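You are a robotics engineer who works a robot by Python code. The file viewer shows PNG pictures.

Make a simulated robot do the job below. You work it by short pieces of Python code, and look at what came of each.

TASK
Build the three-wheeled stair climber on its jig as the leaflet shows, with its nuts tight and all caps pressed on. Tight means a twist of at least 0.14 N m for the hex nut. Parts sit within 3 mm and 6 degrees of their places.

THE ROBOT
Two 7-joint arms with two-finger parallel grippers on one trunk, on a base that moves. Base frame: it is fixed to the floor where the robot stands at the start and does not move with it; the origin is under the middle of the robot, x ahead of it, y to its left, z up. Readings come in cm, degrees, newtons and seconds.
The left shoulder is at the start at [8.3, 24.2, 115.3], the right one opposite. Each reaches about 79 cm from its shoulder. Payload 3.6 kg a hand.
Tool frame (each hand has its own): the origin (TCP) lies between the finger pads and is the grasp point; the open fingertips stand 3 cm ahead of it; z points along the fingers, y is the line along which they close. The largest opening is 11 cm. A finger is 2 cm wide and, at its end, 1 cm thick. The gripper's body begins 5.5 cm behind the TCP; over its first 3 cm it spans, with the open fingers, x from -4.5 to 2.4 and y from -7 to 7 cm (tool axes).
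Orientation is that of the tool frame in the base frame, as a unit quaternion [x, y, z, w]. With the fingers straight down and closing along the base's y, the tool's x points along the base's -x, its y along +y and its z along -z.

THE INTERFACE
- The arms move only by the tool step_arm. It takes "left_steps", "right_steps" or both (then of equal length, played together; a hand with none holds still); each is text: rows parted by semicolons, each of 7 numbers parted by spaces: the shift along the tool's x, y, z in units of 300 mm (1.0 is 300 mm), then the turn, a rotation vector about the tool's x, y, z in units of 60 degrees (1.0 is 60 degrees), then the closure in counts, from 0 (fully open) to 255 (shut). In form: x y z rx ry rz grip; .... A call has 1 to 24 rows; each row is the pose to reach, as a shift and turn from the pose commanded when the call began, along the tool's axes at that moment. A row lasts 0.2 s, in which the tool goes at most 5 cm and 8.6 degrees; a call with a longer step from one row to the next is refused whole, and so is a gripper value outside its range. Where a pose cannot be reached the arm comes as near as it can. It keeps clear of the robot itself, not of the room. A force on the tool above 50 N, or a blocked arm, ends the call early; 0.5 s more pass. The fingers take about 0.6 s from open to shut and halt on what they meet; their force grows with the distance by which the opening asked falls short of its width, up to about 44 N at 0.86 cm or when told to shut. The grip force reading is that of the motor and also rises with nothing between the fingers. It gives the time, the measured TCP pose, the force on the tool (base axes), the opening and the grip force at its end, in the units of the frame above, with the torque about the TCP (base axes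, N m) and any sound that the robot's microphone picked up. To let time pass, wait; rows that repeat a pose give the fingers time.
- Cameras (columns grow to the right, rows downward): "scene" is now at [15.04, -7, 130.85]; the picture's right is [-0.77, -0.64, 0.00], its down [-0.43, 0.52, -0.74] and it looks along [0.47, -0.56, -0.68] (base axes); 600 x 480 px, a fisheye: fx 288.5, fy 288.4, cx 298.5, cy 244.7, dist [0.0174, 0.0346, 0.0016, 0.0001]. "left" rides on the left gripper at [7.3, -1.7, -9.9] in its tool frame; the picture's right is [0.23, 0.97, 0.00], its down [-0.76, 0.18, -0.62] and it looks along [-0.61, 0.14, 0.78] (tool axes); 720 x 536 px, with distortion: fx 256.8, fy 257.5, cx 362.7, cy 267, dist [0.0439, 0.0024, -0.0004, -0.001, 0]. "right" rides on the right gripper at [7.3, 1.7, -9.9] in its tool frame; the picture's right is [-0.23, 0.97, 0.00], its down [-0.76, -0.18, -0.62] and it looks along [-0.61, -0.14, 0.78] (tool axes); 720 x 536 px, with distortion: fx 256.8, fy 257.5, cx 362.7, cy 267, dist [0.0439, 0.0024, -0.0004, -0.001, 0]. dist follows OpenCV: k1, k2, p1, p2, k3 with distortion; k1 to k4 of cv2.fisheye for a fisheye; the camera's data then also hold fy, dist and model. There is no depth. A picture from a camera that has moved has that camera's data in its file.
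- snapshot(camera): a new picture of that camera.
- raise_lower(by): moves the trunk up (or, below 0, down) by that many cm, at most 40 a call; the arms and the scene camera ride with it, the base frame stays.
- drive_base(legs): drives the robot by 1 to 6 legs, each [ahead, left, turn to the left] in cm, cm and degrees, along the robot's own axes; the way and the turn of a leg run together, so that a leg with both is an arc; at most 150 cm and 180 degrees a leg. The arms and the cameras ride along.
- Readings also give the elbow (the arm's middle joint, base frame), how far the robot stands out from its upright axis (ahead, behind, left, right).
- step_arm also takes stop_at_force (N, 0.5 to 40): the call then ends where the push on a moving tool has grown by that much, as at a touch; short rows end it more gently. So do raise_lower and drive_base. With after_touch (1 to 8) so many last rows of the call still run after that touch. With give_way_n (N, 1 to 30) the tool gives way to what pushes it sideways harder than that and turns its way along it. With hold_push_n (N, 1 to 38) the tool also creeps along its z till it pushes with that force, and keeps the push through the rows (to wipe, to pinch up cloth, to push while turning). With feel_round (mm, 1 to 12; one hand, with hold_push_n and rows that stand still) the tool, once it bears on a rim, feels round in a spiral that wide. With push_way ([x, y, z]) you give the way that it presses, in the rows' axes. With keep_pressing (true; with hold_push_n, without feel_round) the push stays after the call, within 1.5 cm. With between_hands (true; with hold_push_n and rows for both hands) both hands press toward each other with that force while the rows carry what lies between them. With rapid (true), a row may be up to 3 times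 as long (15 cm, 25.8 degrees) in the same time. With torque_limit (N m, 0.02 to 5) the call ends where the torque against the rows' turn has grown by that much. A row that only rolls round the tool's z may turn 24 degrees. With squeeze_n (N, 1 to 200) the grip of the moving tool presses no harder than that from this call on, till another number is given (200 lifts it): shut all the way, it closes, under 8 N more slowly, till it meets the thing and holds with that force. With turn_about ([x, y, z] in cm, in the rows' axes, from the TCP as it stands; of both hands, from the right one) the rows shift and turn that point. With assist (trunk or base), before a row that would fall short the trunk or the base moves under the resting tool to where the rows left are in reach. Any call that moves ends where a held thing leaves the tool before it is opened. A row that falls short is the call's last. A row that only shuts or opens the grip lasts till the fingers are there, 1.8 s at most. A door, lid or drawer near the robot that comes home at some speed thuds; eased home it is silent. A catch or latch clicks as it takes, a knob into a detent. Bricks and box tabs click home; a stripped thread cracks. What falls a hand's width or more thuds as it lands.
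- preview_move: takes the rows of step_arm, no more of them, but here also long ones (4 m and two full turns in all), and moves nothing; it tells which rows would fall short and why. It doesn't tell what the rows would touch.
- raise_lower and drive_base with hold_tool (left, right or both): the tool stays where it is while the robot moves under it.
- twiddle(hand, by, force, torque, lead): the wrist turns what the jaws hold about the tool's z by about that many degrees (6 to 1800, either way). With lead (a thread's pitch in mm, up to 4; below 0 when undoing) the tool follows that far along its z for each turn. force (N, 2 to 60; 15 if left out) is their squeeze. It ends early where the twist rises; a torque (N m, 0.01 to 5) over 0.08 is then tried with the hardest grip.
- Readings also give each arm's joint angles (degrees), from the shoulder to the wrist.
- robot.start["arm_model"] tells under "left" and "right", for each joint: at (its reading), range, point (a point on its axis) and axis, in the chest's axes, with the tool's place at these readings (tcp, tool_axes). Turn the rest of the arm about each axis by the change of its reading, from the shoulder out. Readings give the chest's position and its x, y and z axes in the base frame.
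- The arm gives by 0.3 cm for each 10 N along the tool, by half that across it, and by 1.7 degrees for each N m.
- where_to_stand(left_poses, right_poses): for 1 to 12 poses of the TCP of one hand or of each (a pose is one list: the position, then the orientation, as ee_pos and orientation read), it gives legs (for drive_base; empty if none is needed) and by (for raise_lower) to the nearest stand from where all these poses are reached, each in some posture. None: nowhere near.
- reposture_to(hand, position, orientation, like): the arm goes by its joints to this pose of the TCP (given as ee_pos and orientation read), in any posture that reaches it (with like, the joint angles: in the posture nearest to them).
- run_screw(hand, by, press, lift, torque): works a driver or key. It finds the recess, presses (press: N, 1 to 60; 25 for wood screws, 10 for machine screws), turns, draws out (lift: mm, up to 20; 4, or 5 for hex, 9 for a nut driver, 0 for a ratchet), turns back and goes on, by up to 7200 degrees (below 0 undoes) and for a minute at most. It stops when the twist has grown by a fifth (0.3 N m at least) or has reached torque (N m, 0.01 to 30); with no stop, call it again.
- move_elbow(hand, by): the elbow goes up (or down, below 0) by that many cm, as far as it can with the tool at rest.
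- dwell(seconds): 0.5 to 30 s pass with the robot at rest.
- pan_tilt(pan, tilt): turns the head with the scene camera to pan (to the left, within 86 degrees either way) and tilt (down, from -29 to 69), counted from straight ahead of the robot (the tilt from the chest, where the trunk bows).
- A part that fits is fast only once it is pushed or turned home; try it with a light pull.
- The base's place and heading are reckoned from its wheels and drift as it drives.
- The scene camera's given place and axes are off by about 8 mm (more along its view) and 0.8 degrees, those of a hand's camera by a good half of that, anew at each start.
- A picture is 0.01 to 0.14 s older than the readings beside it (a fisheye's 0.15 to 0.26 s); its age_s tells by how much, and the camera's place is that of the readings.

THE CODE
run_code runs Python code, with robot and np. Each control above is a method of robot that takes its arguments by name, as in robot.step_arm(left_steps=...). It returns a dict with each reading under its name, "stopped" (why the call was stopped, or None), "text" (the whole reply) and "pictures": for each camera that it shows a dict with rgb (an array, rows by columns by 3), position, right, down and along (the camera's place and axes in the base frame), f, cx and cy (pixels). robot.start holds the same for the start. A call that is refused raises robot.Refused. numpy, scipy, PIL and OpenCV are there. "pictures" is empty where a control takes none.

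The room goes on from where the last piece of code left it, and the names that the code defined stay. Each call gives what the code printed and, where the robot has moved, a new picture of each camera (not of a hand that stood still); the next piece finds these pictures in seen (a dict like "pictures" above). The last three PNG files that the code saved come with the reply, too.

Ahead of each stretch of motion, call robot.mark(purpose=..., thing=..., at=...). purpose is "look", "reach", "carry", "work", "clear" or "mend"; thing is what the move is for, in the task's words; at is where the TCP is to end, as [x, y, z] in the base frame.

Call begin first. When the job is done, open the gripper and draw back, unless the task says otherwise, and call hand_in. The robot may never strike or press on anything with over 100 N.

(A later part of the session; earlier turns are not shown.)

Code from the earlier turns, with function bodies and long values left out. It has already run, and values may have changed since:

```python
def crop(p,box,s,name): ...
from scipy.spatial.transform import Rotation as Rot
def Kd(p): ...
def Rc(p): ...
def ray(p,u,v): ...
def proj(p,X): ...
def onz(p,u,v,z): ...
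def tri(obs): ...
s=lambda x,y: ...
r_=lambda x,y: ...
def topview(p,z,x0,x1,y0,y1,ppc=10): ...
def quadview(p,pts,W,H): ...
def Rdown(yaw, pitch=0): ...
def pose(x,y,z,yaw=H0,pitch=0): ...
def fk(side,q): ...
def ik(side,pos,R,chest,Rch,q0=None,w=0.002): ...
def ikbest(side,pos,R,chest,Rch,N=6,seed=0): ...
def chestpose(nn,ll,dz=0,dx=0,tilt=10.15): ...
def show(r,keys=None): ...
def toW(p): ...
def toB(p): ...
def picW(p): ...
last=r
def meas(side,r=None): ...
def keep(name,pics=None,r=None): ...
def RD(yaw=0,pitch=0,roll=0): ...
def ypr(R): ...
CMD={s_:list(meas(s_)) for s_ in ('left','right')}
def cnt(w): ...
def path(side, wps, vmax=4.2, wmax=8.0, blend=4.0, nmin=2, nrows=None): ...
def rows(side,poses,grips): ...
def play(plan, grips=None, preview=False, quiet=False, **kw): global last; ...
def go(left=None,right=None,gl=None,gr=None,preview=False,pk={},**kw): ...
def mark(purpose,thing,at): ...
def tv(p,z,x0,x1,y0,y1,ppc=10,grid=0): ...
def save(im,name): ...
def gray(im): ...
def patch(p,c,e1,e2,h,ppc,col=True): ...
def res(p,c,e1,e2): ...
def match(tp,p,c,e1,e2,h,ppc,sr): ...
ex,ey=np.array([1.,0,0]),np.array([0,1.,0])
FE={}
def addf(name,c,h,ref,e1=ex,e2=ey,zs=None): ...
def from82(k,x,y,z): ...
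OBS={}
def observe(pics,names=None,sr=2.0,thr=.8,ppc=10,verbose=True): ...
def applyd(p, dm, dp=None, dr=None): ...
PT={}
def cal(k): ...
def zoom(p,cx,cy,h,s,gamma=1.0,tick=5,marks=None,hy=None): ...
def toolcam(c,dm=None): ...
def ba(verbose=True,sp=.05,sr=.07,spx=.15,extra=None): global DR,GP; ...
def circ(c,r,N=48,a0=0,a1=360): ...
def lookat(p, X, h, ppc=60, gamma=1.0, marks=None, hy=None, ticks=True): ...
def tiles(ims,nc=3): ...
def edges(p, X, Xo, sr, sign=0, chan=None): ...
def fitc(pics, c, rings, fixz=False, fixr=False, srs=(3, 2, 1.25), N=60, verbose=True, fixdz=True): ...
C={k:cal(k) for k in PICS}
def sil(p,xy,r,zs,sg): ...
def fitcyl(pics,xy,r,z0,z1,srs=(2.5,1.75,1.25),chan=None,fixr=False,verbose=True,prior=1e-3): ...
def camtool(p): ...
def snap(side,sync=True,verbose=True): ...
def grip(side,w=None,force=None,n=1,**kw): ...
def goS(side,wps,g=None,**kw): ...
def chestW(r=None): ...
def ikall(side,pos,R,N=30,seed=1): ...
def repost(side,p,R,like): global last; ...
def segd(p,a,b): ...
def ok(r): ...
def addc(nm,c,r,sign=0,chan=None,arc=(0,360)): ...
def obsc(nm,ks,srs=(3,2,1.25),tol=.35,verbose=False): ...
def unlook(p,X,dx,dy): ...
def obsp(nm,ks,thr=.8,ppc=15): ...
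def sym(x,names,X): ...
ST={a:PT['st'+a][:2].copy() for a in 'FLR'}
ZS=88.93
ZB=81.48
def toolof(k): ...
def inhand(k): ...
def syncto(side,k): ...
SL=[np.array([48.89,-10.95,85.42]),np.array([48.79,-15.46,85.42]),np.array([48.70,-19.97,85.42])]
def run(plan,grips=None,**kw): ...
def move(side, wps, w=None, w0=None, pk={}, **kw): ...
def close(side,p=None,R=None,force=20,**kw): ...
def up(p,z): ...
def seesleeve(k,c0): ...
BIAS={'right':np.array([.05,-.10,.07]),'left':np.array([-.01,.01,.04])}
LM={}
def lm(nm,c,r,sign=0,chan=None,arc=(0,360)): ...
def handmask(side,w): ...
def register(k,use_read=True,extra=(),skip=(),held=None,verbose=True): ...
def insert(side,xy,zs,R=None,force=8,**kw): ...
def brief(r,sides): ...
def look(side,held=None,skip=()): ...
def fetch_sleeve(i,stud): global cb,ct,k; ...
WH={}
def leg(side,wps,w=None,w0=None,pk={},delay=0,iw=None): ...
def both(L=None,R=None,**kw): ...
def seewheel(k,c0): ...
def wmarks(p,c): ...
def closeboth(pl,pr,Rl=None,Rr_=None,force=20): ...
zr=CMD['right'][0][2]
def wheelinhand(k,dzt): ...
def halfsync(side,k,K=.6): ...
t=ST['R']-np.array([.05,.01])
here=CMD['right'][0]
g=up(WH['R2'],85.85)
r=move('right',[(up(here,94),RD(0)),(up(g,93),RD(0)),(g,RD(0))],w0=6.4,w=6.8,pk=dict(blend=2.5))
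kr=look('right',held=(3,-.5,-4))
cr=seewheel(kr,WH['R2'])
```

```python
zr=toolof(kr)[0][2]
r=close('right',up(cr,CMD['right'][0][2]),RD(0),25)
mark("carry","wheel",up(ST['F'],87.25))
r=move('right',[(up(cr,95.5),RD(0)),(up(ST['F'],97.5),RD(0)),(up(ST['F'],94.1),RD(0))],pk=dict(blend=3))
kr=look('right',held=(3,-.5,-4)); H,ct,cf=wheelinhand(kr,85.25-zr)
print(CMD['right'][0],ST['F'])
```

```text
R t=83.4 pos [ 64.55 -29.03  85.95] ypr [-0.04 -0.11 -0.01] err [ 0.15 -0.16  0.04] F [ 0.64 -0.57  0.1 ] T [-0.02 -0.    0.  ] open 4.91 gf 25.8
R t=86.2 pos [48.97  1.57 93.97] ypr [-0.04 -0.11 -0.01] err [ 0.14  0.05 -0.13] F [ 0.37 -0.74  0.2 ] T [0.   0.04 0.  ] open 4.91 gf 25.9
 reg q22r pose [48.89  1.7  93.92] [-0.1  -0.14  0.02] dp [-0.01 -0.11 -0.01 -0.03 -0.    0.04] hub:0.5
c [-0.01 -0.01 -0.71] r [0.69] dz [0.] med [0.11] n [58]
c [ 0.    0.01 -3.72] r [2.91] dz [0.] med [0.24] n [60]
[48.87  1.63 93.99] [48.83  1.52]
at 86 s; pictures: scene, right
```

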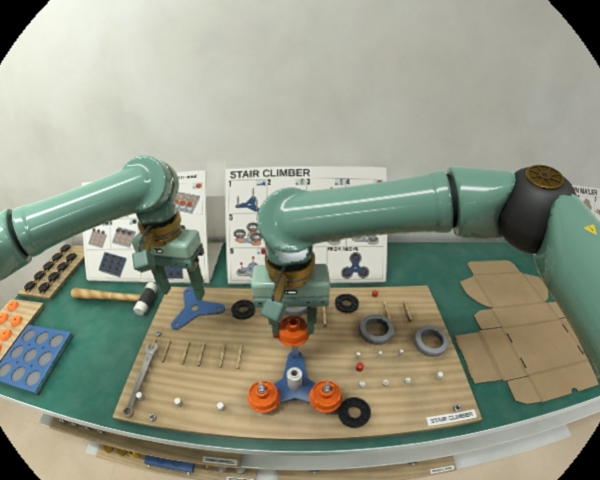

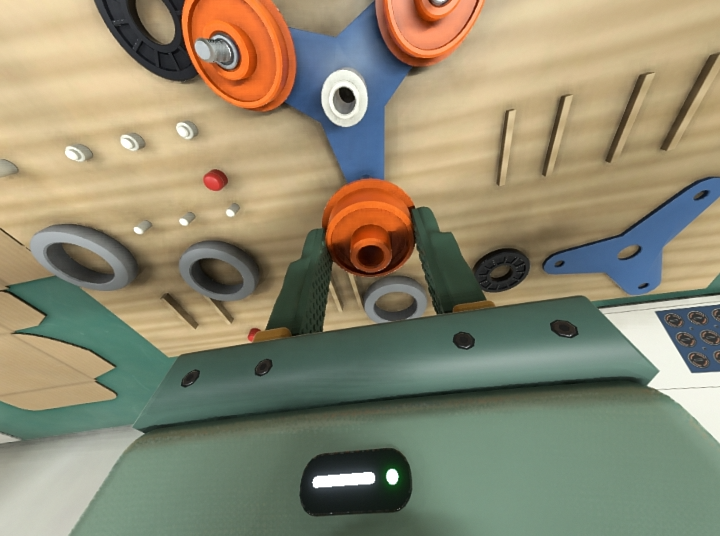

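```python
for i in range(3):
    ks=['q11r','q13r','q22r','q17l'] if i<2 else ['q13r','q22r','q17l','q20r']
    c,rs,_=fitc([C[k_] for k_ in ks],up(SL[i],82.6),[dict(r=.35,sign=-1)],srs=(3,2,1.25)); lm('sp%d'%i,c,rs[0],-1)
for nm in ('pg1','pg2','pg3'):
    c,rs,_=fitc([C[k_] for k_ in ['q4r','q5r','q6r','q8r','q11r']],PT[nm],[dict(r=.3,sign=-1)],srs=(2,1.25)); lm(nm,c,rs[0],-1)
# rail tops as patches
for i,(u,v) in enumerate([(248,49),(297,56),(356,64),(403,69),(261,130),(302,134),(354,140),(394,143)]):
    nm='rl%d'%i; X=onz(C['q19l'],u,v,82.0); FE[nm]=dict(c=X,h=.7,ref='q19l',e1=ex,e2=ey); OBS[nm]={'q19l':np.array([u,v],float)}; PT[nm]=X
save(tiles([lookat(C['q22r'],g_['c'],1,80,marks=[(circ(g_['c'],g_['r'],10),(255,0,0))]) for nm,g_ in LM.items() if nm in('sp0','sp1','sp2','pg1','pg2','pg3','hub')]+[lookat(C['q22r'],up(ST['R'],ZS),1,80,marks=[(circ(up(ST['R'],ZS),.3,10),(255,0,0))])],4),'a.png')
register('q22r',held=(3,-.5,-4))
```

```text
c [ 48.85 -10.97  82.79] r [0.34] dz [0.] med [0.13 0.16 0.16 0.37] n [60, 29, 60, 43]
c [ 48.74 -15.48  82.8 ] r [0.34] dz [0.] med [0.12 0.16 0.18 0.63] n [60, 60, 60, 32]
c [ 48.88 -20.15  82.5 ] r [0.36] dz [0.] med [0.2  0.59 0.13 0.1 ] n [60, 23, 60, 60]
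c [ 42.29 -10.96  82.75] r [0.33] dz [0.] med [0.14 0.39 0.28 0.49 0.49] n [39, 34, 8, 25, 15]
c [ 42.27 -15.31  82.56] r [0.31] dz [0.] med [0.15 0.2  0.2  0.46 0.4 ] n [41, 56, 54, 39, 56]
c [ 42.18 -19.79  82.58] r [0.34] dz [0.] med [0.22 0.15 0.25 0.16 0.22] n [53, 50, 57, 47, 59]
 reg q22r pose [48.89  1.7  93.88] [-0.09 -0.13  0.06] dp [-0.01 -0.1  -0.05  0.01 -0.02  0.05] hub:0.7 sp0:0.3 sp1:0.3 sp2:2.2 pg1:3.8 pg2:0.3 pg3:0.4
at 86 s; pictures: a.png
```

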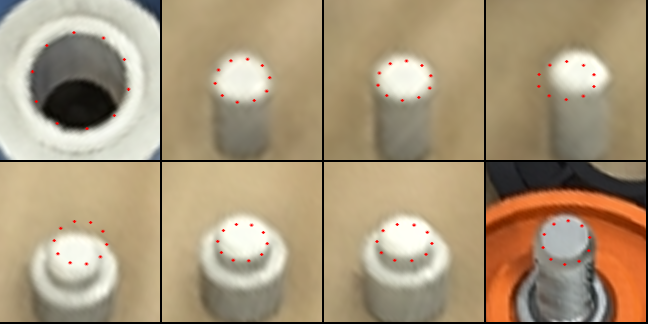

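```python
lm('sp2',[48.66,-19.99,82.8],.34,-1); lm('pg1',[42.37,-10.81,82.57],.32,-1)
for nm in ('pg2','pg3'): LM[nm]['r']=.32
t=ST['F']-np.array([0,0.01])
r=insert('right',t,[93.4,92.3,91.5,91.0,89.8,88.4,87.55,87.15,87.15],RD(0))
```

```text
R t=89.4 pos [48.88  1.3  87.3 ] ypr [-0.04 -0.11 -0.01] err [ 0.05 -0.22  0.15] F [ 0.89 -0.31 -0.2 ] T [ 0.01 -0.01 -0.01] open 4.91 gf 26.1
at 89 s; pictures: scene, right
```

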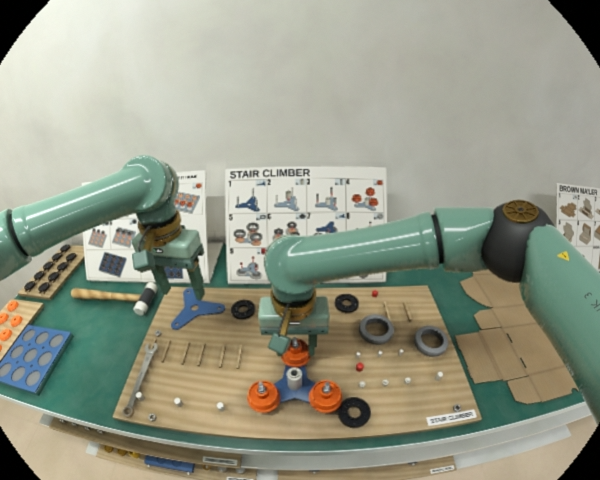

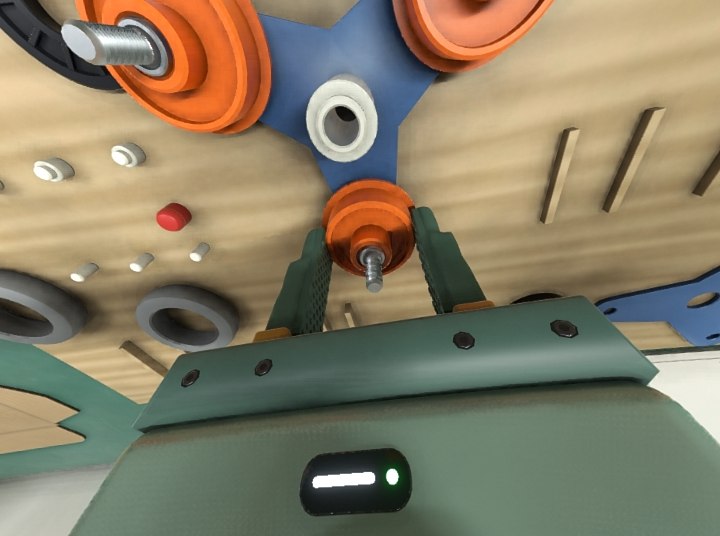

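```python
kr=look('right',held=(3,-.5,-4))
TY={'T3':np.array([50.3,-27.4,83.3]),'T2':np.array([54.7,-15.8,83.3]),'T1':np.array([63.7,1.6,83.3])}
use={'T3':['q22r','q11r','q8r','q5r','q13r','p3r'],'T2':['q22r','q11r','q17l','q18l','p2l','q9r'],'T1':['q19l','q22r','p0r','p1l','p1r']}
for nm in TY:
    c,rs,_=fitc([C[k_] for k_ in use[nm]],TY[nm],[dict(r=2.55,sign=1,arc=('far',100))],srs=(5,3,2,1.25)); TY[nm]=c
mk=lambda c:[(circ(c,2.55,30),(255,0,0)),(circ(up(c,(c[2]+ZB)/2),3.7,30),(0,255,0)),(circ(up(c,ZB),2.55,30),(0,0,255))]
save(tiles([lookat(C[k_],TY[nm]-[0,0,.8],4.3,40,marks=mk(TY[nm])) for nm in TY for k_ in use[nm][:4]],4),'a.png')
```

```text
reg q23r pose [48.8   1.41 87.28] [-0.07 -0.02  0.05] dp [-0.05 -0.16  0.01 -0.08  0.02 -0.05] hub:0.3 sp0:0.2 sp1:0.7 sp2:0.7 pg1:0.4 pg2:0.4
c [ 50.67 -27.47  83.11] r [2.53] dz [0.] med [0.35 0.1  0.18 0.21 0.19 0.15] n [60, 60, 60, 52, 53, 60]
c [ 55.15 -16.03  83.05] r [2.55] dz [0.] med [0.16 0.13 0.42 0.17 0.28 0.18] n [54, 49, 40, 51, 59, 59]
c [64.1   1.62 83.05] r [2.55] dz [0.] med [0.14 0.27 0.08 0.21 0.12] n [60, 59, 60, 60, 60]
at 89 s; pictures: a.png
```

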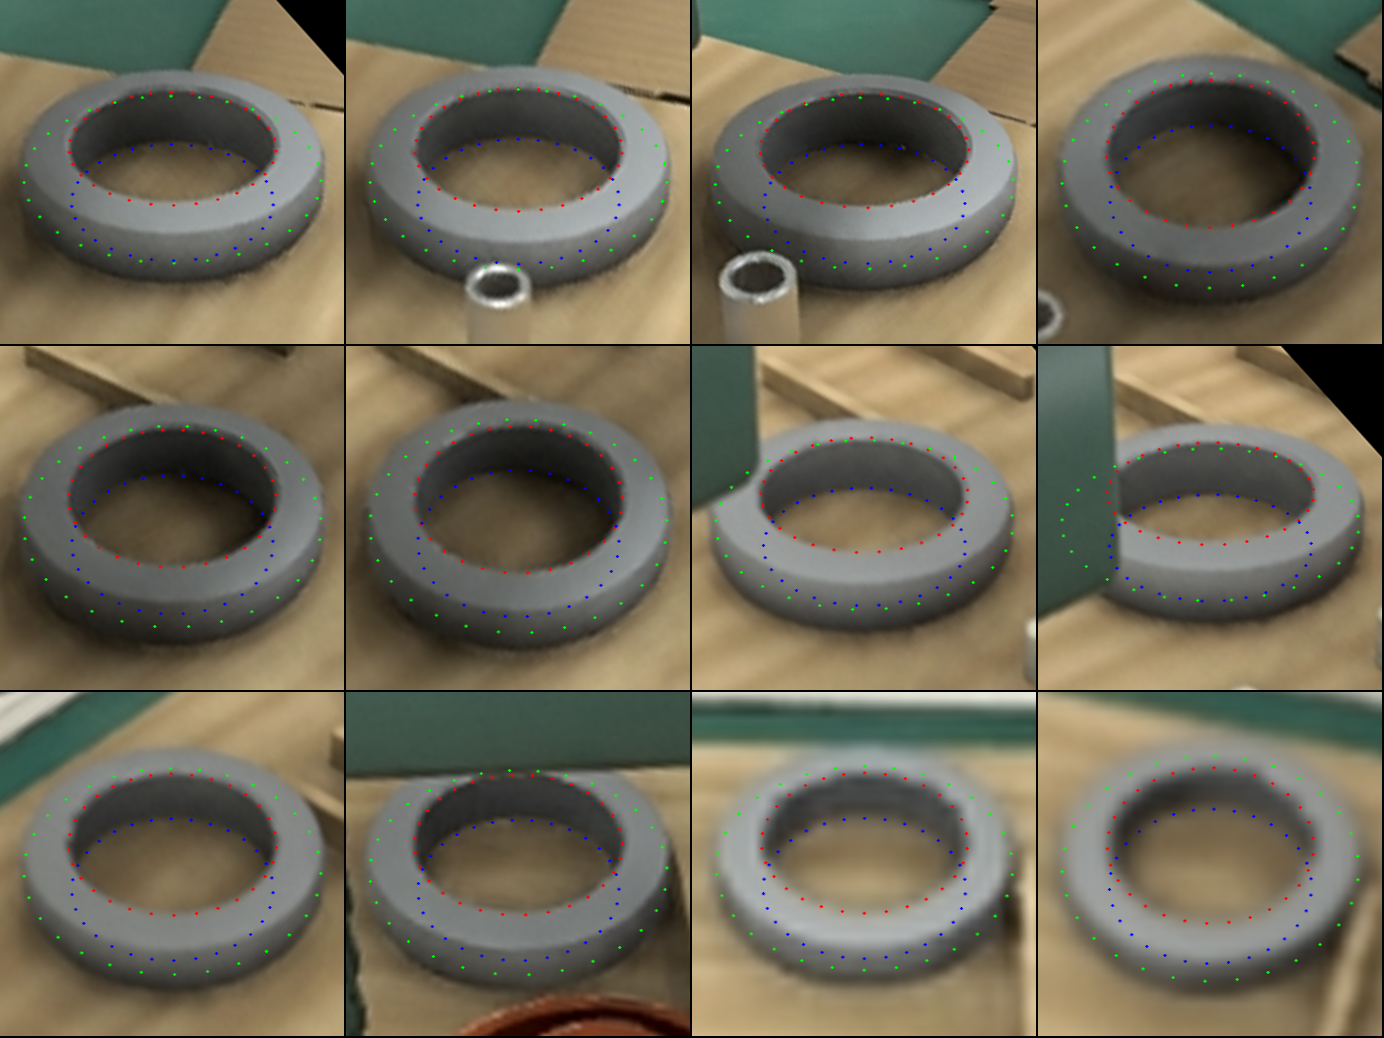

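```python
def tryreach(side,p,R,via=None):
    pts=[(up(CMD[side][0],95),CMD[side][1]),(up(p,95),R),(np.array(p,float),R)]
    r=robot.preview_move(**{side+'_steps':rows(side,pts,[0]*3)}); print(side,np.array(p),ypr(R),'->',r['text'])
tryreach('left',[64.1,1.62,84.8],RD(22))
tryreach('left',[64.1,1.62,84.8],RD(22,8))
tryreach('right',[64.1,1.62,84.8],RD(25))
tryreach('right',[64.1,1.62,84.8],RD(25,10))
tryreach('left',[62.4,13.5,84.6],RD(0))
tryreach('right',[63.75,-10.8,84.6],RD(0))
tryreach('right',[65.7,-18,84.8],RD(0))
tryreach('left',[62.7,25.5,84.6],RD(0))
print(last['chest position'],last['chest axes'][0],last['trunk travel left (down, up)'],last['stands out'])
save(tv(C['q19l'],82.5,52,72,-16,36,24,2),'a.png')
```

```text
left [64.1   1.62 84.8 ] [22. -0.  0.] -> left hand would fall short: row 2, 3 (row 2: the arm would meet the other arm; short by 10.2 cm and 14.0 degrees; the last pose is in reach with the trunk moved by -15.0 cm; with assist the robot looks for a place from which the rows are in reach)
left [64.1   1.62 84.8 ] [22.  8.  0.] -> left hand would fall short: row 2, 3 (row 2: the arm would meet the other arm; short by 10.5 cm and 15.0 degrees; the last pose is in reach with the trunk moved by -15.0 cm; with assist the robot looks for a place from which the rows are in reach)
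right [64.1   1.62 84.8 ] [25. -0.  0.] -> right hand would fall short: row 2, 3 (row 2: the arm is stretched; short by 1.1 cm and 2.0 degrees; the last pose is in reach with the trunk moved by -15.0 cm; with assist the robot looks for a place from which the rows are in reach)
right [64.1   1.62 84.8 ] [25. 10.  0.] -> every row is in reach
left [62.4 13.5 84.6] [ 0. -0.  0.] -> every row is in reach
right [ 63.75 -10.8   84.6 ] [ 0. -0.  0.] -> every row is in reach
right [ 65.7 -18.   84.8] [ 0. -0.  0.] -> every row is in reach
left [62.7 25.5 84.6] [ 0. -0.  0.] -> every row is in reach
[14.8, -43.96, 115.3] [0.9591, -0.2189, -0.1796] [-26.5, 49.8] [59.4, 30.9, 49.4, 31.1]
at 89 s; pictures: scene, a.png
```

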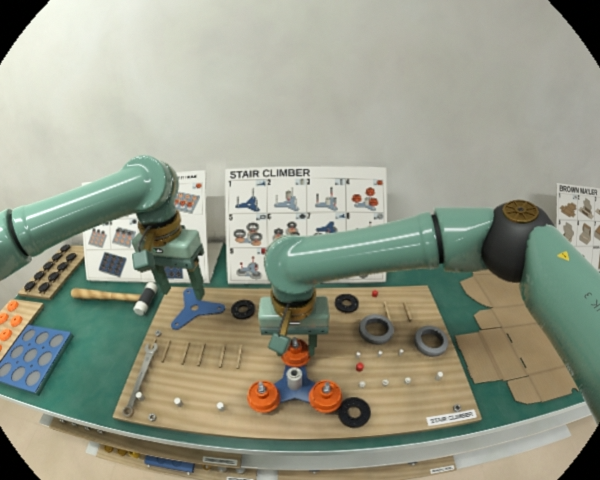

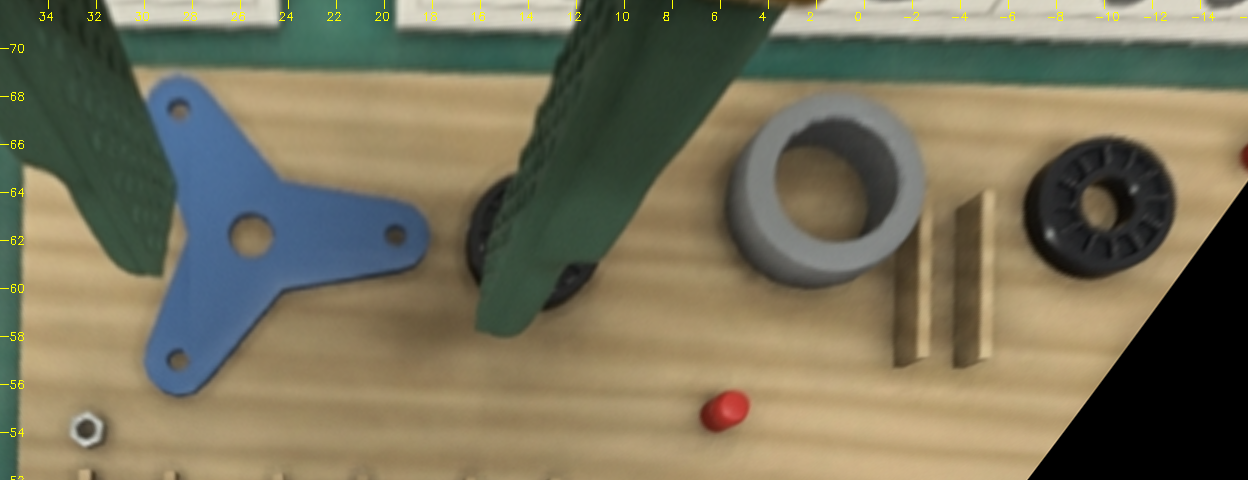

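```python
for nm in TY: TY[nm][2]=83.1
def tcp_for(c,ztip,R,d=2.5):
    # TCP such that the pad point d cm ahead of it lies on the vertical axis through c, fingertip middle at ztip
    z=R.apply([0,0,1]); return np.array([c[0]-d*z[0],c[1]-d*z[1],ztip-3*z[2]])
def seetyre(k,c0,srs=(8,4,2,1.25),arc=('far',75)):
    c,rs,_=fitc([C[k]],c0,[dict(r=2.55,sign=1,arc=arc)],fixz=True,fixr=True,srs=srs); return c
RT=RD(24,10); g=tcp_for(TY['T1'],81.9,RT); here=CMD['right'][0]
mark("reach","tyre",g)
r=both(R=leg('right',[(up(here,94),RD(4,2)),(up(g,91.5)-[1,.3,0],RT),(g,RT)],w0=6.4,w=9.3,iw=2,pk=dict(blend=2.5)))
kr=look('right',held=(4,-1.5,-3.5)); c=seetyre(kr,TY['T1']); print('rel',tcp_for(c,81.9,RT)-CMD['right'][0],r['right_joint angles'])
save(zoom(C[kr],370,220,110,5,hy=80,marks=[(proj(C[kr],circ(c,2.55)),(255,0,0)),(proj(C[kr],circ(up(c,82.3),3.8)),(0,255,0))]),'a.png')
```

```text
R t=91.6 pos [63.73  1.29 84.94] ypr [24.24  9.9  -0.19] err [ 0.03 -0.15  0.09] F [ 0.94 -0.09 -0.7 ] T [-0.02 -0.02 -0.01] open 9.29 gf 0.0
 reg q24r pose [63.69  1.36 84.88] [24.18  9.95 -0.1 ] dp [-0.01  0.03 -0.01 -0.05  0.    0.02] 
c [64.1   1.66 83.1 ] r [2.55] dz [0.] med [0.07] n [60]
rel [ 0.01  0.09 -0.02] [91.1, -6.8, -98.9, 36.8, 110.1, -81.3, 44.3]
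at 92 s; pictures: scene, right, a.png
```

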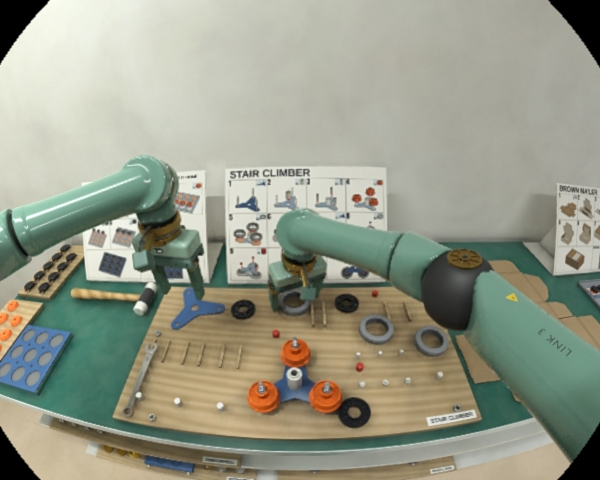

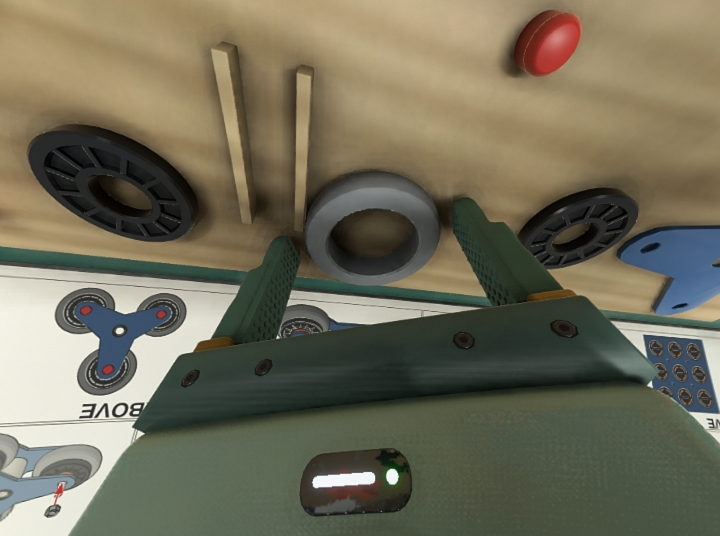

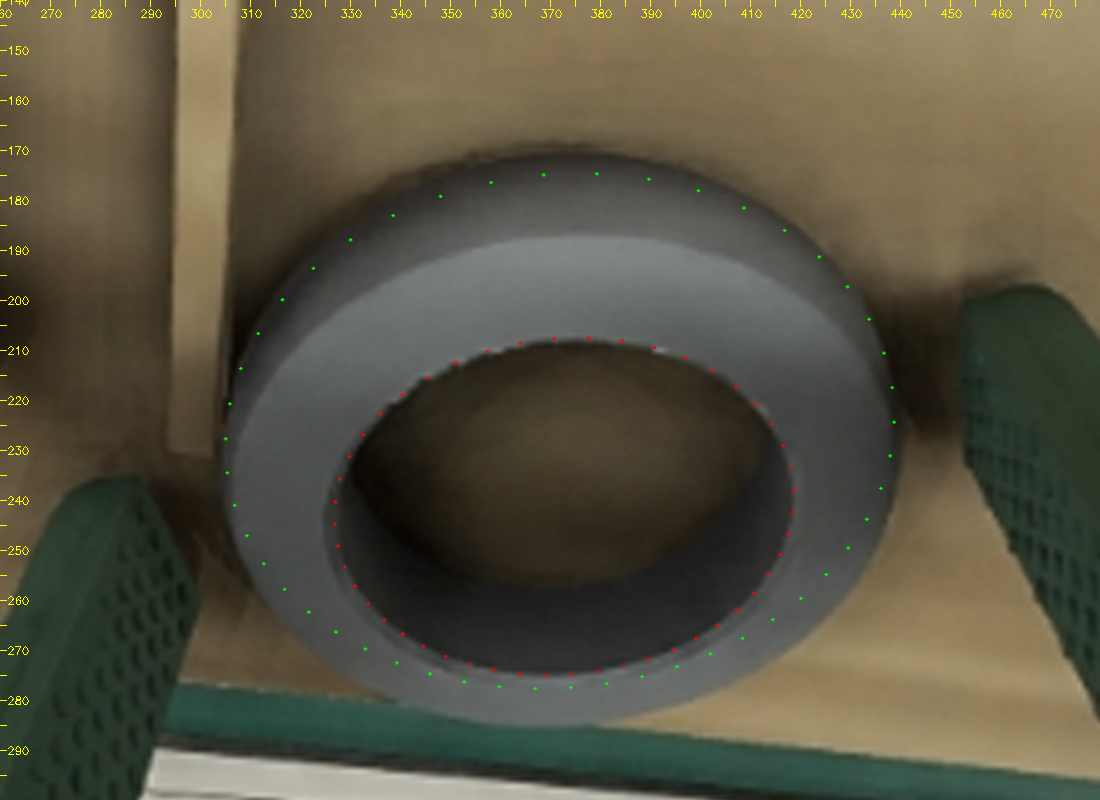

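```python
zg=toolof(kr)[0][2]
p=tcp_for(c,81.9,RT); p[2]=CMD['right'][0][2]
r=close('right',p,RT,25)
off=(c-p)[:2]
tt=ST['F']-off
mark("carry","tyre",up(tt,zg+2.2))
r=move('right',[(up(p,94.5)-[1.5,0,0],RT),(up(tt,95.5),RT),(up(tt,zg+4.7),RT)],pk=dict(blend=2.2))
def tyre_hover(side,stud,zg):
    k=look(side,held=(4,-1.5,-3.5),skip=('hub',)); tp=toolof(k)[0]; zt=83.1+tp[2]-zg
    c0=up(ST[stud],zt); c=seetyre(k,c0,srs=(5,3,2,1.25))
    cb,rs,_=fitc([C[k]],up(ST[stud],86.57),[dict(r=.69,chan=(1,0,-1),sign=1,arc=('near',70))],fixz=True,fixr=True)
    print('tyre-tcp',(c-tp)[:2],'tyre-stud',c[:2]-ST[stud],'boss-stud',cb[:2]-ST[stud])
    cx=proj(C[k],c)[0]
    save(zoom(C[k],cx[0],cx[1]-10,80,7,hy=65,marks=[(proj(C[k],circ(c,2.55)),(255,0,0)),(proj(C[k],circ(up(ST[stud],ZS),.3,12)),(0,0,255)),(proj(C[k],circ(up(ST[stud],86.57),1.05,24)),(0,255,0)),(proj(C[k],circ(up(ST[stud],85.5),2.19,40)),(0,255,255))]),'a.png')
    return k,(c-tp)[:2]
kr,off=tyre_hover('right','F',zg)
```

```text
R t=93.3 pos [63.71  1.35 84.94] ypr [24.12 10.03 -0.08] err [ 0.01 -0.14  0.07] F [-0.09 -0.53 -0.9 ] T [ 0.   -0.01 -0.03] open 7.48 gf 26.3
R t=95.3 pos [48.59  1.15 89.81] ypr [24.13  9.9  -0.18] err [ 0.15 -0.2   0.23] F [ 0.3  -0.86 -0.7 ] T [-0.01 -0.01  0.  ] open 7.48 gf 25.9
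 reg q25r pose [48.48  1.27 89.7 ] [24.04  9.9  -0.17] dp [-0.01 -0.06  0.04 -0.02  0.01  0.01] sp0:0.2 sp1:0.2
c [48.84  1.41 87.92] r [2.55] dz [0.] med [0.07] n [60]
c [48.98  1.49 86.57] r [0.69] dz [0.] med [0.15] n [56]
tyre-tcp [0.35 0.14] tyre-stud [ 0.   -0.12] boss-stud [ 0.14 -0.03]
at 95 s; pictures: scene, right, a.png
```

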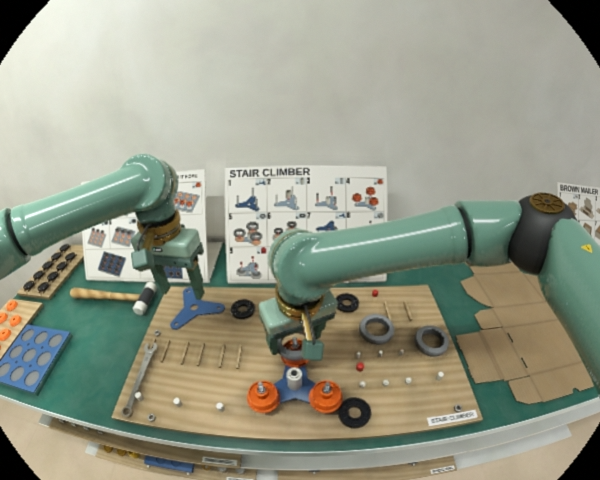

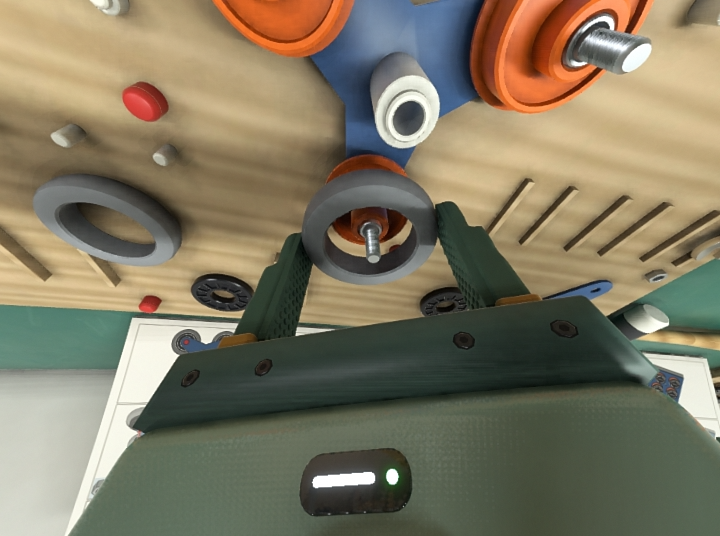

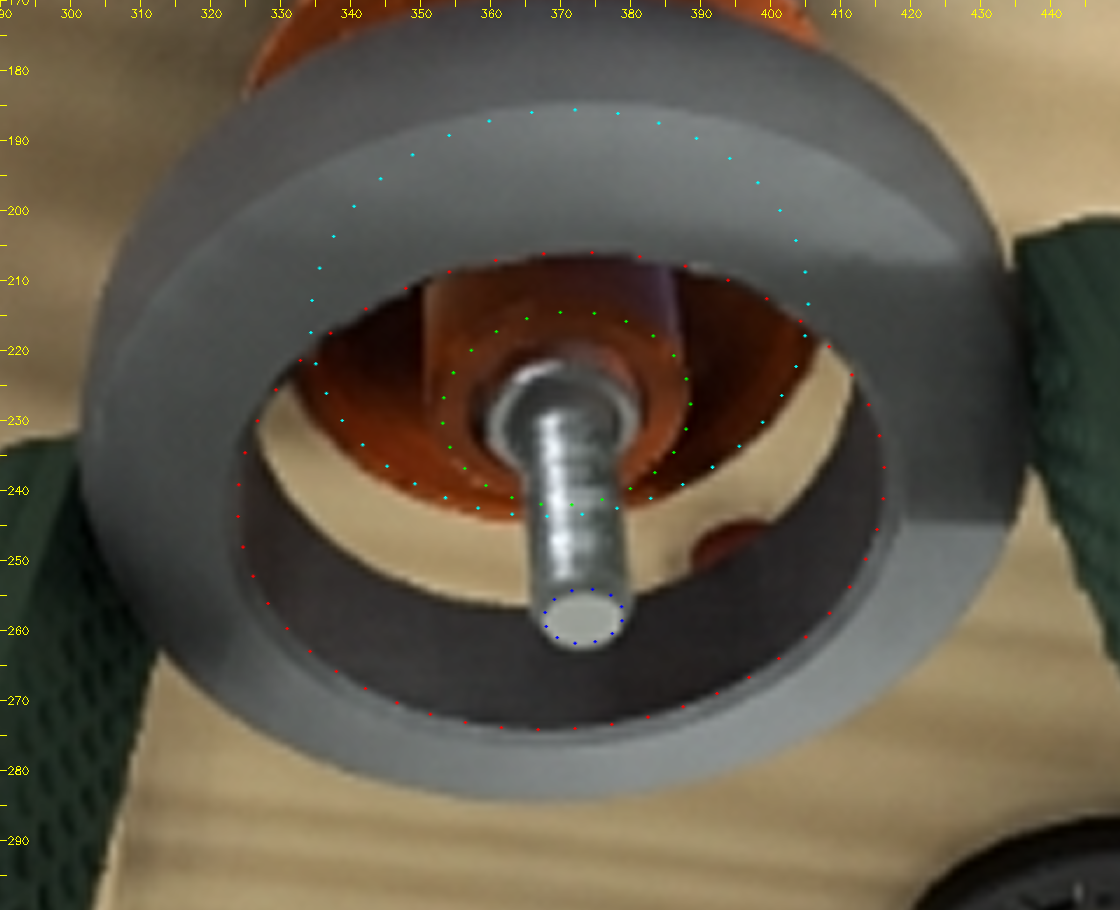

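```python
t=ST['F']+np.array([.03,-.04])-off
r=insert('right',t,zg+np.array([4.3,3.8,3.0,2.4,2.05,2.05]),RT,force=10)
print('rise over pick',meas('right')[0][2]-BIAS['right'][2]-zg)
```

```text
R t=96.8 pos [48.58  1.44 87.15] ypr [24.12 10.03 -0.08] err [0.07 0.09 0.22] F [-0.52 -0.42  4.1 ] T [ 0.03 -0.    0.02] open 7.48 gf 25.3
rise over pick 2.1970900050354203
at 97 s; pictures: scene, right
```

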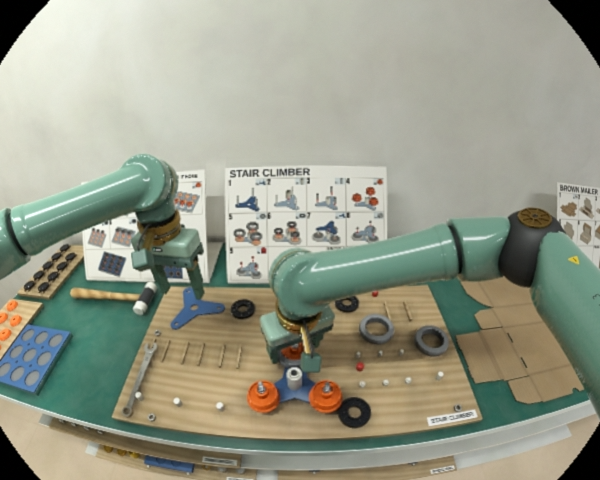

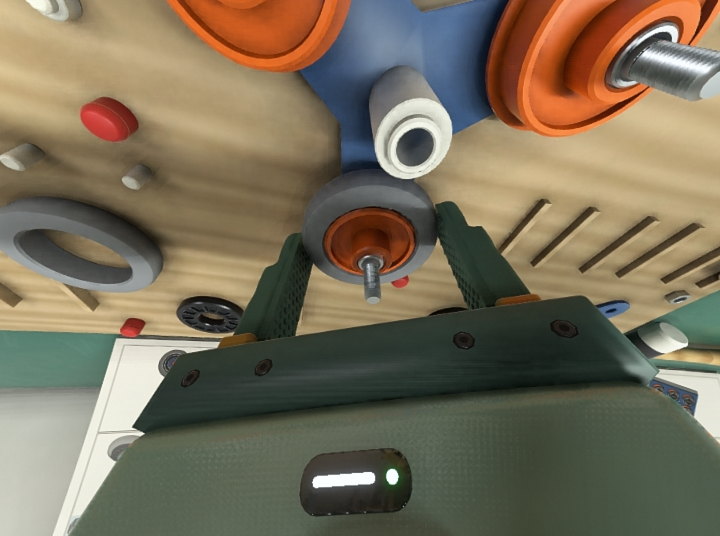

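```python
def fetch_tyre(nm,stud,RT,Rp=None):
    global kr,off,zg
    Rp=Rp or RT
    g=tcp_for(TY[nm],81.85,RT); here=CMD['right'][0]
    mark("reach","tyre",g)
    r=both(R=leg('right',[(up(here,94),None),(up(g,92.5),RT),(g,RT)],w0=8.7,w=9.3,iw=2,pk=dict(blend=2.2)))
    kr=look('right',held=(4,-1.5,-3.5)); c=seetyre(kr,TY[nm]); zg=toolof(kr)[0][2]
    p=tcp_for(c,81.85,RT); p[2]=CMD['right'][0][2]; print('rel',p-CMD['right'][0]); assert np.linalg.norm(p-CMD['right'][0])<.45
    r=close('right',p,RT,25); assert 7.3<r['right_opening']<7.7
    tt=ST[stud]
    mark("carry","tyre",up(tt,zg+2.2))
    r=move('right',[(up(p,95),RT),(up(tt,95.5),Rp),(up(tt,zg+4.7),Rp)],pk=dict(blend=2.2))
    kr,off=tyre_hover('right',stud,zg)
fetch_tyre('T2','L',RD(-15))
```

```text
R t=100.6 pos [ 55.21 -15.86  84.95] ypr [-15.07   0.14  -0.08] err [0.05 0.17 0.1 ] F [-0.3   0.86 -0.6 ] T [-0.02 -0.    0.01] open 9.36 gf 0.0
 reg q26r pose [ 55.11 -15.8   84.82] [-15.08   0.09   0.08] dp [-0.02  0.04 -0.01  0.02 -0.    0.08] sp0:0.2 sp1:0.4 sp2:0.5 cb4:0.5
c [ 55.15 -16.    83.1 ] r [2.55] dz [0.] med [0.08] n [60]
rel [ 0.02 -0.11  0.  ]
R t=102.1 pos [ 55.09 -15.9   84.92] ypr [-15.07   0.03  -0.11] err [-0.06  0.1   0.09] F [-0.54 -0.33  0.3 ] T [-0.01 -0.01  0.  ] open 7.45 gf 25.8
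R t=104.9 pos [39.68  7.01 89.56] ypr [-15.07   0.03  -0.11] err [ 0.01 -0.07  0.04] F [-0.01  0.51 -0.5 ] T [ 0.01 -0.05  0.02] open 7.45 gf 26.3
 reg q27r pose [39.68  7.06 89.5 ] [-15.12  -0.05  -0.03] dp [ 0.04 -0.08 -0.05 -0.03 -0.03  0.04] pgH:0.4 pgA:0.5 pg2:0.1 pg3:0.3 lab0:0.1
c [39.96  7.03 87.79] r [2.55] dz [0.] med [0.18] n [53]
c [39.68  7.13 86.57] r [0.69] dz [0.] med [0.25] n [59]
tyre-tcp [ 0.28 -0.02] tyre-stud [ 0.29 -0.04] boss-stud [0.01 0.06]
at 105 s; pictures: scene, right, a.png
```

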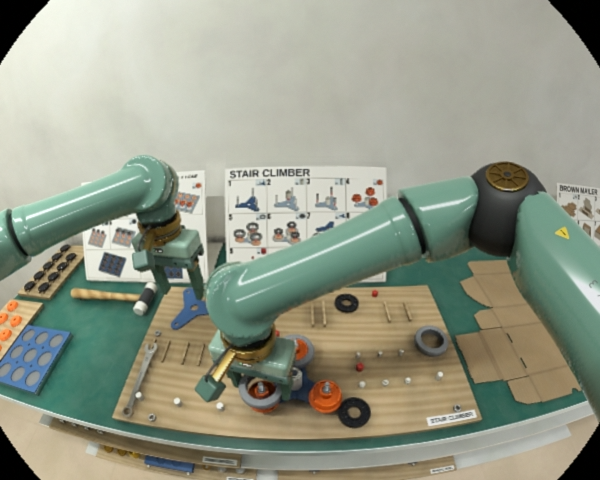

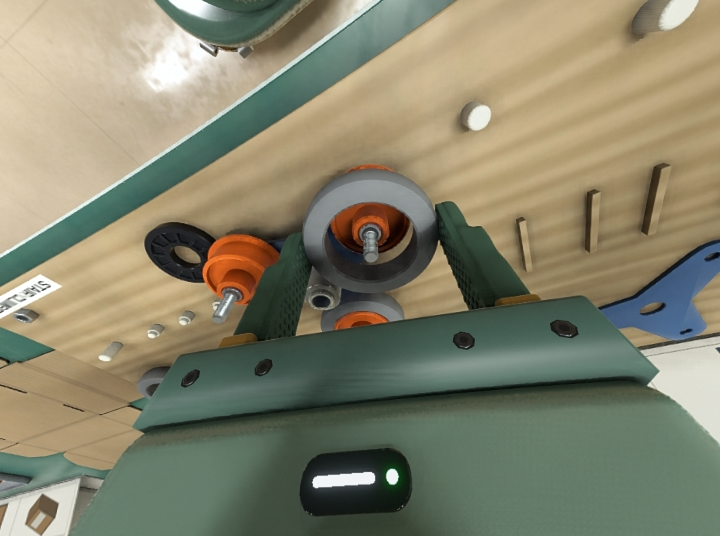

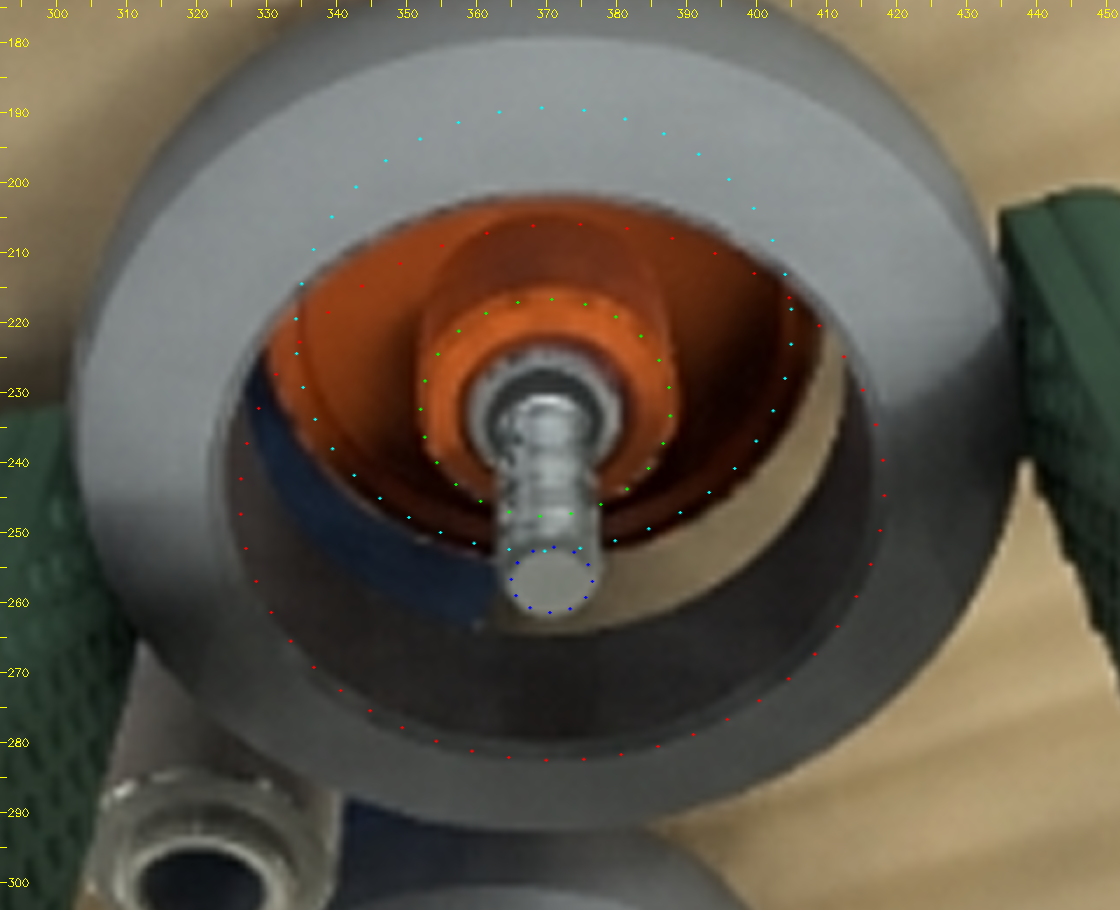

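```python
def seetyre2(k,c0,srs=(3,2,1.25)):
    rings=[dict(r=2.58,dz=0.05,arc=('near',60)),dict(r=3.8,dz=-.9,arc=('near',50))]
    c,rs,_=fitc([C[k]],c0,rings[:1],fixz=True,fixr=True,srs=srs); return c
for k_,c0 in (('q26r',np.array([55.15,-16.0,83.1])),('q24r',np.array([64.1,1.66,83.1]))): print(seetyre2(k_,c0)-c0)
tp=toolof(kr)[0]; c=seetyre2(kr,up(tp,83.1+tp[2]-zg)); print(c-tp)
```

```text
c [ 55.1  -15.98  83.1 ] r [2.58] dz [0.05] med [0.18] n [52]
[-0.05  0.02  0.  ]
c [64.13  1.67 83.1 ] r [2.58] dz [0.05] med [0.24] n [60]
[0.03 0.01 0.  ]
c [39.68  6.98 87.79] r [2.58] dz [0.05] med [0.12] n [53]
[ 0.   -0.07 -1.72]
at 105 s; pictures: none, as the robot has not moved
```

```python
off=np.array([.02,-.04]); t=ST['L']+np.array([0,.02])-off
r=insert('right',t,zg+np.array([4.3,3.8,3.0,2.4,2.0,2.0]),RD(-15),force=10)
rise=meas('right')[0][2]-BIAS['right'][2]-zg; print('rise',rise); assert rise<2.4
def tyre_hover(side,stud,zg):
    k=look(side,held=(4,-1.5,-3.5),skip=('hub',)); tp=toolof(k)[0]; zt=83.1+tp[2]-zg
    c=seetyre2(k,up(tp,zt))
    print('tyre-tcp',(c-tp)[:2],'tyre-stud',c[:2]-ST[stud])
    cx=proj(C[k],c)[0]
    save(zoom(C[k],cx[0],cx[1]-10,80,7,hy=65,marks=[(proj(C[k],circ(c,2.55)),(255,0,0)),(proj(C[k],circ(up(ST[stud],ZS),.3,12)),(0,0,255)),(proj(C[k],circ(up(ST[stud],86.45),1.1,24)),(0,255,0)),(proj(C[k],circ(up(ST[stud],85.28),2.5,40)),(0,255,255))]),'a.png')
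    return k,(c-tp)[:2]
fetch_tyre('T3','R',RD(0))
```

```text
R t=106.4 pos [39.72  7.02 87.01] ypr [-15.07   0.03  -0.11] err [ 0.07 -0.11  0.19] F [-0.79 -1.51  4.4 ] T [-0.06  0.01 -0.05] open 7.45 gf 25.9
rise 2.124990271897971
R t=110.8 pos [ 50.62 -27.52  84.84] ypr [-0.04  0.01 -0.11] err [-0.05 -0.06 -0.01] F [ 0.5   0.52 -0.1 ] T [-0.02 -0.02  0.01] open 9.35 gf 0.0
 reg q28r pose [ 50.58 -27.54  84.75] [ 0.02  0.01 -0.17] dp [ 0.06 -0.   -0.04  0.02 -0.01 -0.  ] sp1:0.2 sp2:1.1 cb4:0.2
c [ 50.65 -27.44  83.1 ] r [2.55] dz [0.] med [0.09] n [60]
rel [0.04 0.07 0.  ]
R t=112.4 pos [ 50.79 -27.45  84.94] ypr [0.07 0.1  0.13] err [ 0.13 -0.01  0.15] F [ 0.54 -0.59  2.3 ] T [0.   0.   0.03] open 7.47 gf 25.9
R t=115.0 pos [39.59 -3.48 89.55] ypr [-0.04 -0.03  0.23] err [0.15 0.16 0.1 ] F [ 0.17  0.14 -1.  ] T [-0.    0.01  0.02] open 7.45 gf 25.8
 reg q29r pose [39.58 -3.43 89.48] [ 0.02 -0.08  0.22] dp [-0.03 -0.01 -0.06  0.09 -0.01  0.  ] pgH:0.4 sp0:0.6 pg2:0.2 pg3:0.3 cb4:0.2
c [39.57 -3.48 87.83] r [2.58] dz [0.05] med [0.15] n [53]
tyre-tcp [-0.01 -0.05] tyre-stud [0.13 0.16]
at 115 s; pictures: scene, right, a.png
```

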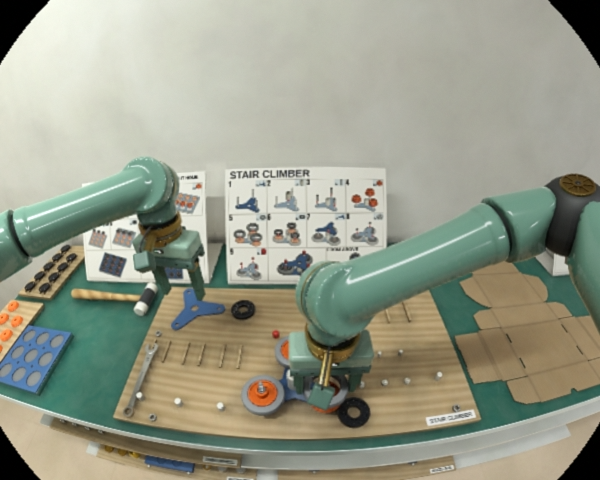

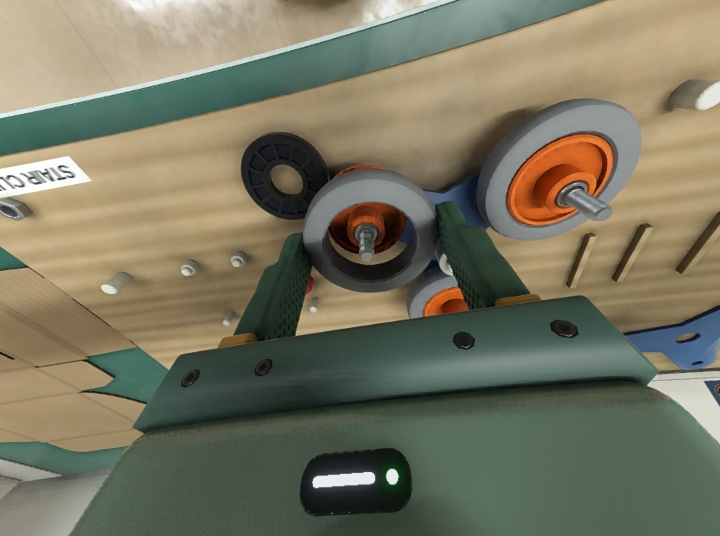

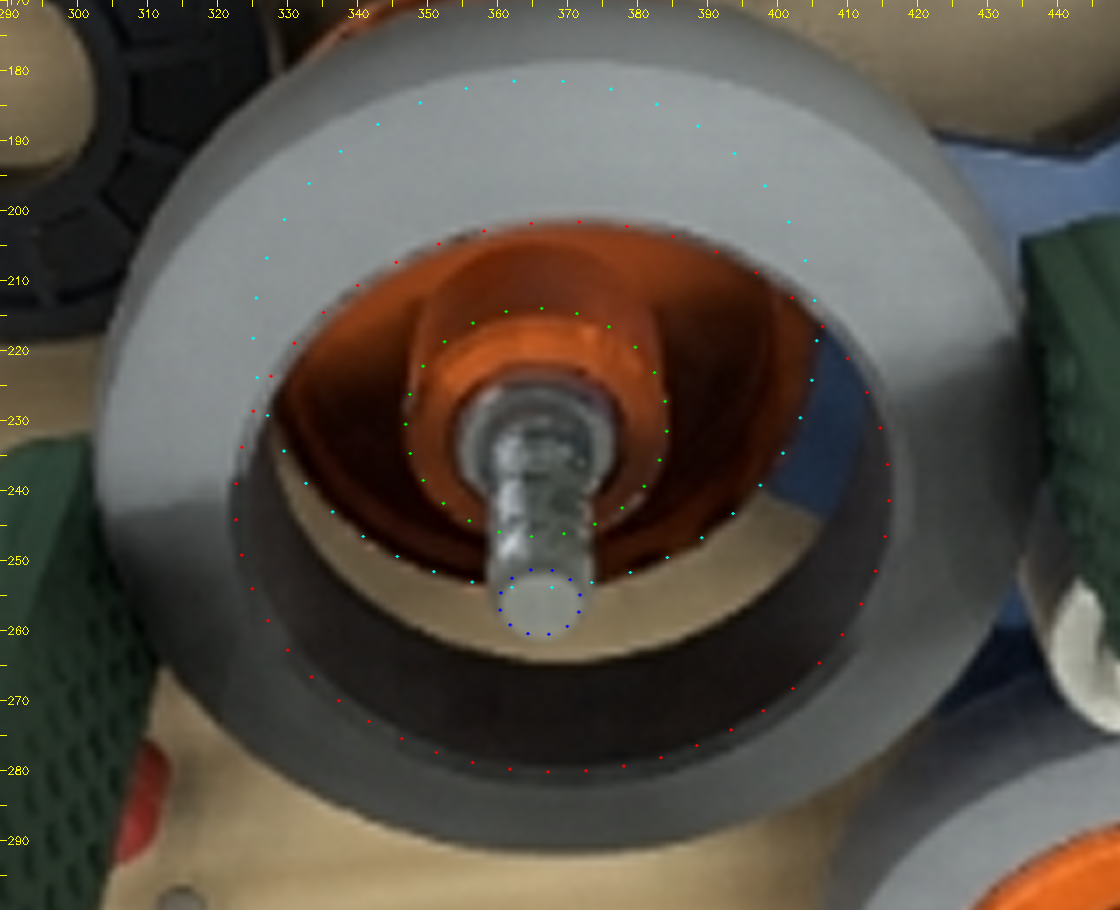

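```python
t=ST['R']-np.array([0,-.02])
r=insert('right',t,zg+np.array([4.3,3.8,3.0,2.4,2.0,2.0]),RD(0),force=10)
rise=meas('right')[0][2]-BIAS['right'][2]-zg; print('rise',rise)
DK={'D3':np.array([36.78,-8.7,82.0]),'D2':np.array([63.75,-10.8,82.0]),'D1':np.array([62.4,13.52,82.0])}
use={'D3':['q15r','q17l','q18l','q20r'],'D2':['q24r','q19l','q25r','p0r'],'D1':['q24r','q11r','q22r','p2l']}
for nm in DK:
    rings=[dict(r=1.13,sign=-1,arc=('near',60)),dict(r=1.13,sign=-1,dz=-.5,arc=('far',40),freez=True),dict(r=2.9,sign=1,arc=('far',60)),dict(r=2.9,sign=1,dz=-.5,arc=('near',60),freez=True)]
    c,rs,dz=fitc([C[k_] for k_ in use[nm]],DK[nm],rings,srs=(4,2.5,1.25)); DK[nm]=c
mk=lambda c:[(circ(c,1.13,20),(255,0,0)),(circ(c,2.9,30),(0,255,0)),(circ(up(c,ZB),2.9,30),(0,128,255))]
save(tiles([lookat(C[k_],DK[nm],3.4,50,gamma=.6,marks=mk(DK[nm])) for nm in DK for k_ in use[nm][:4]],4),'a.png')
```

```text
R t=116.7 pos [39.62 -3.78 87.07] ypr [-0.04  0.1   0.13] err [ 0.18 -0.16  0.32] F [ 0.07 -1.21  7.8 ] T [-0.08  0.05 -0.03] open 7.45 gf 25.8
rise 2.2494063498773187
c [36.96 -8.66 82.18] r [1.15 1.11 2.84 2.92] dz [ 0.   -0.63  0.   -0.64] med [0.17 0.12 0.14 0.15 0.22 0.37 0.24 0.47 0.91 1.07 0.71 0.95 0.16 0.09 0.11 0.2 ] n [59, 60, 60, 60, 60, 60, 60, 58, 21, 6, 24, 15, 60, 60, 60, 60]
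c [ 63.87 -10.69  82.18] r [1.23 1.11 2.78 2.94] dz [ 0.   -0.7   0.   -0.73] med [0.16 0.11 0.11 0.22 0.32 0.12 0.52 0.15 0.23 0.09 0.15 0.15 0.31 0.05 0.24 0.06] n [53, 60, 60, 58, 59, 60, 60, 60, 53, 60, 60, 60, 60, 60, 60, 60]
c [62.34 13.58 82.35] r [1.25 1.16 2.71 2.91] dz [ 0.   -0.77  0.   -0.75] med [0.13 0.15 0.09 0.17 0.29 0.21 0.13 0.28 0.27 0.19 0.27 0.13 0.19 0.09 0.24 0.14] n [50, 60, 58, 54, 60, 60, 60, 60, 46, 60, 60, 57, 60, 60, 60, 60]
at 117 s; pictures: scene, right, a.png
```

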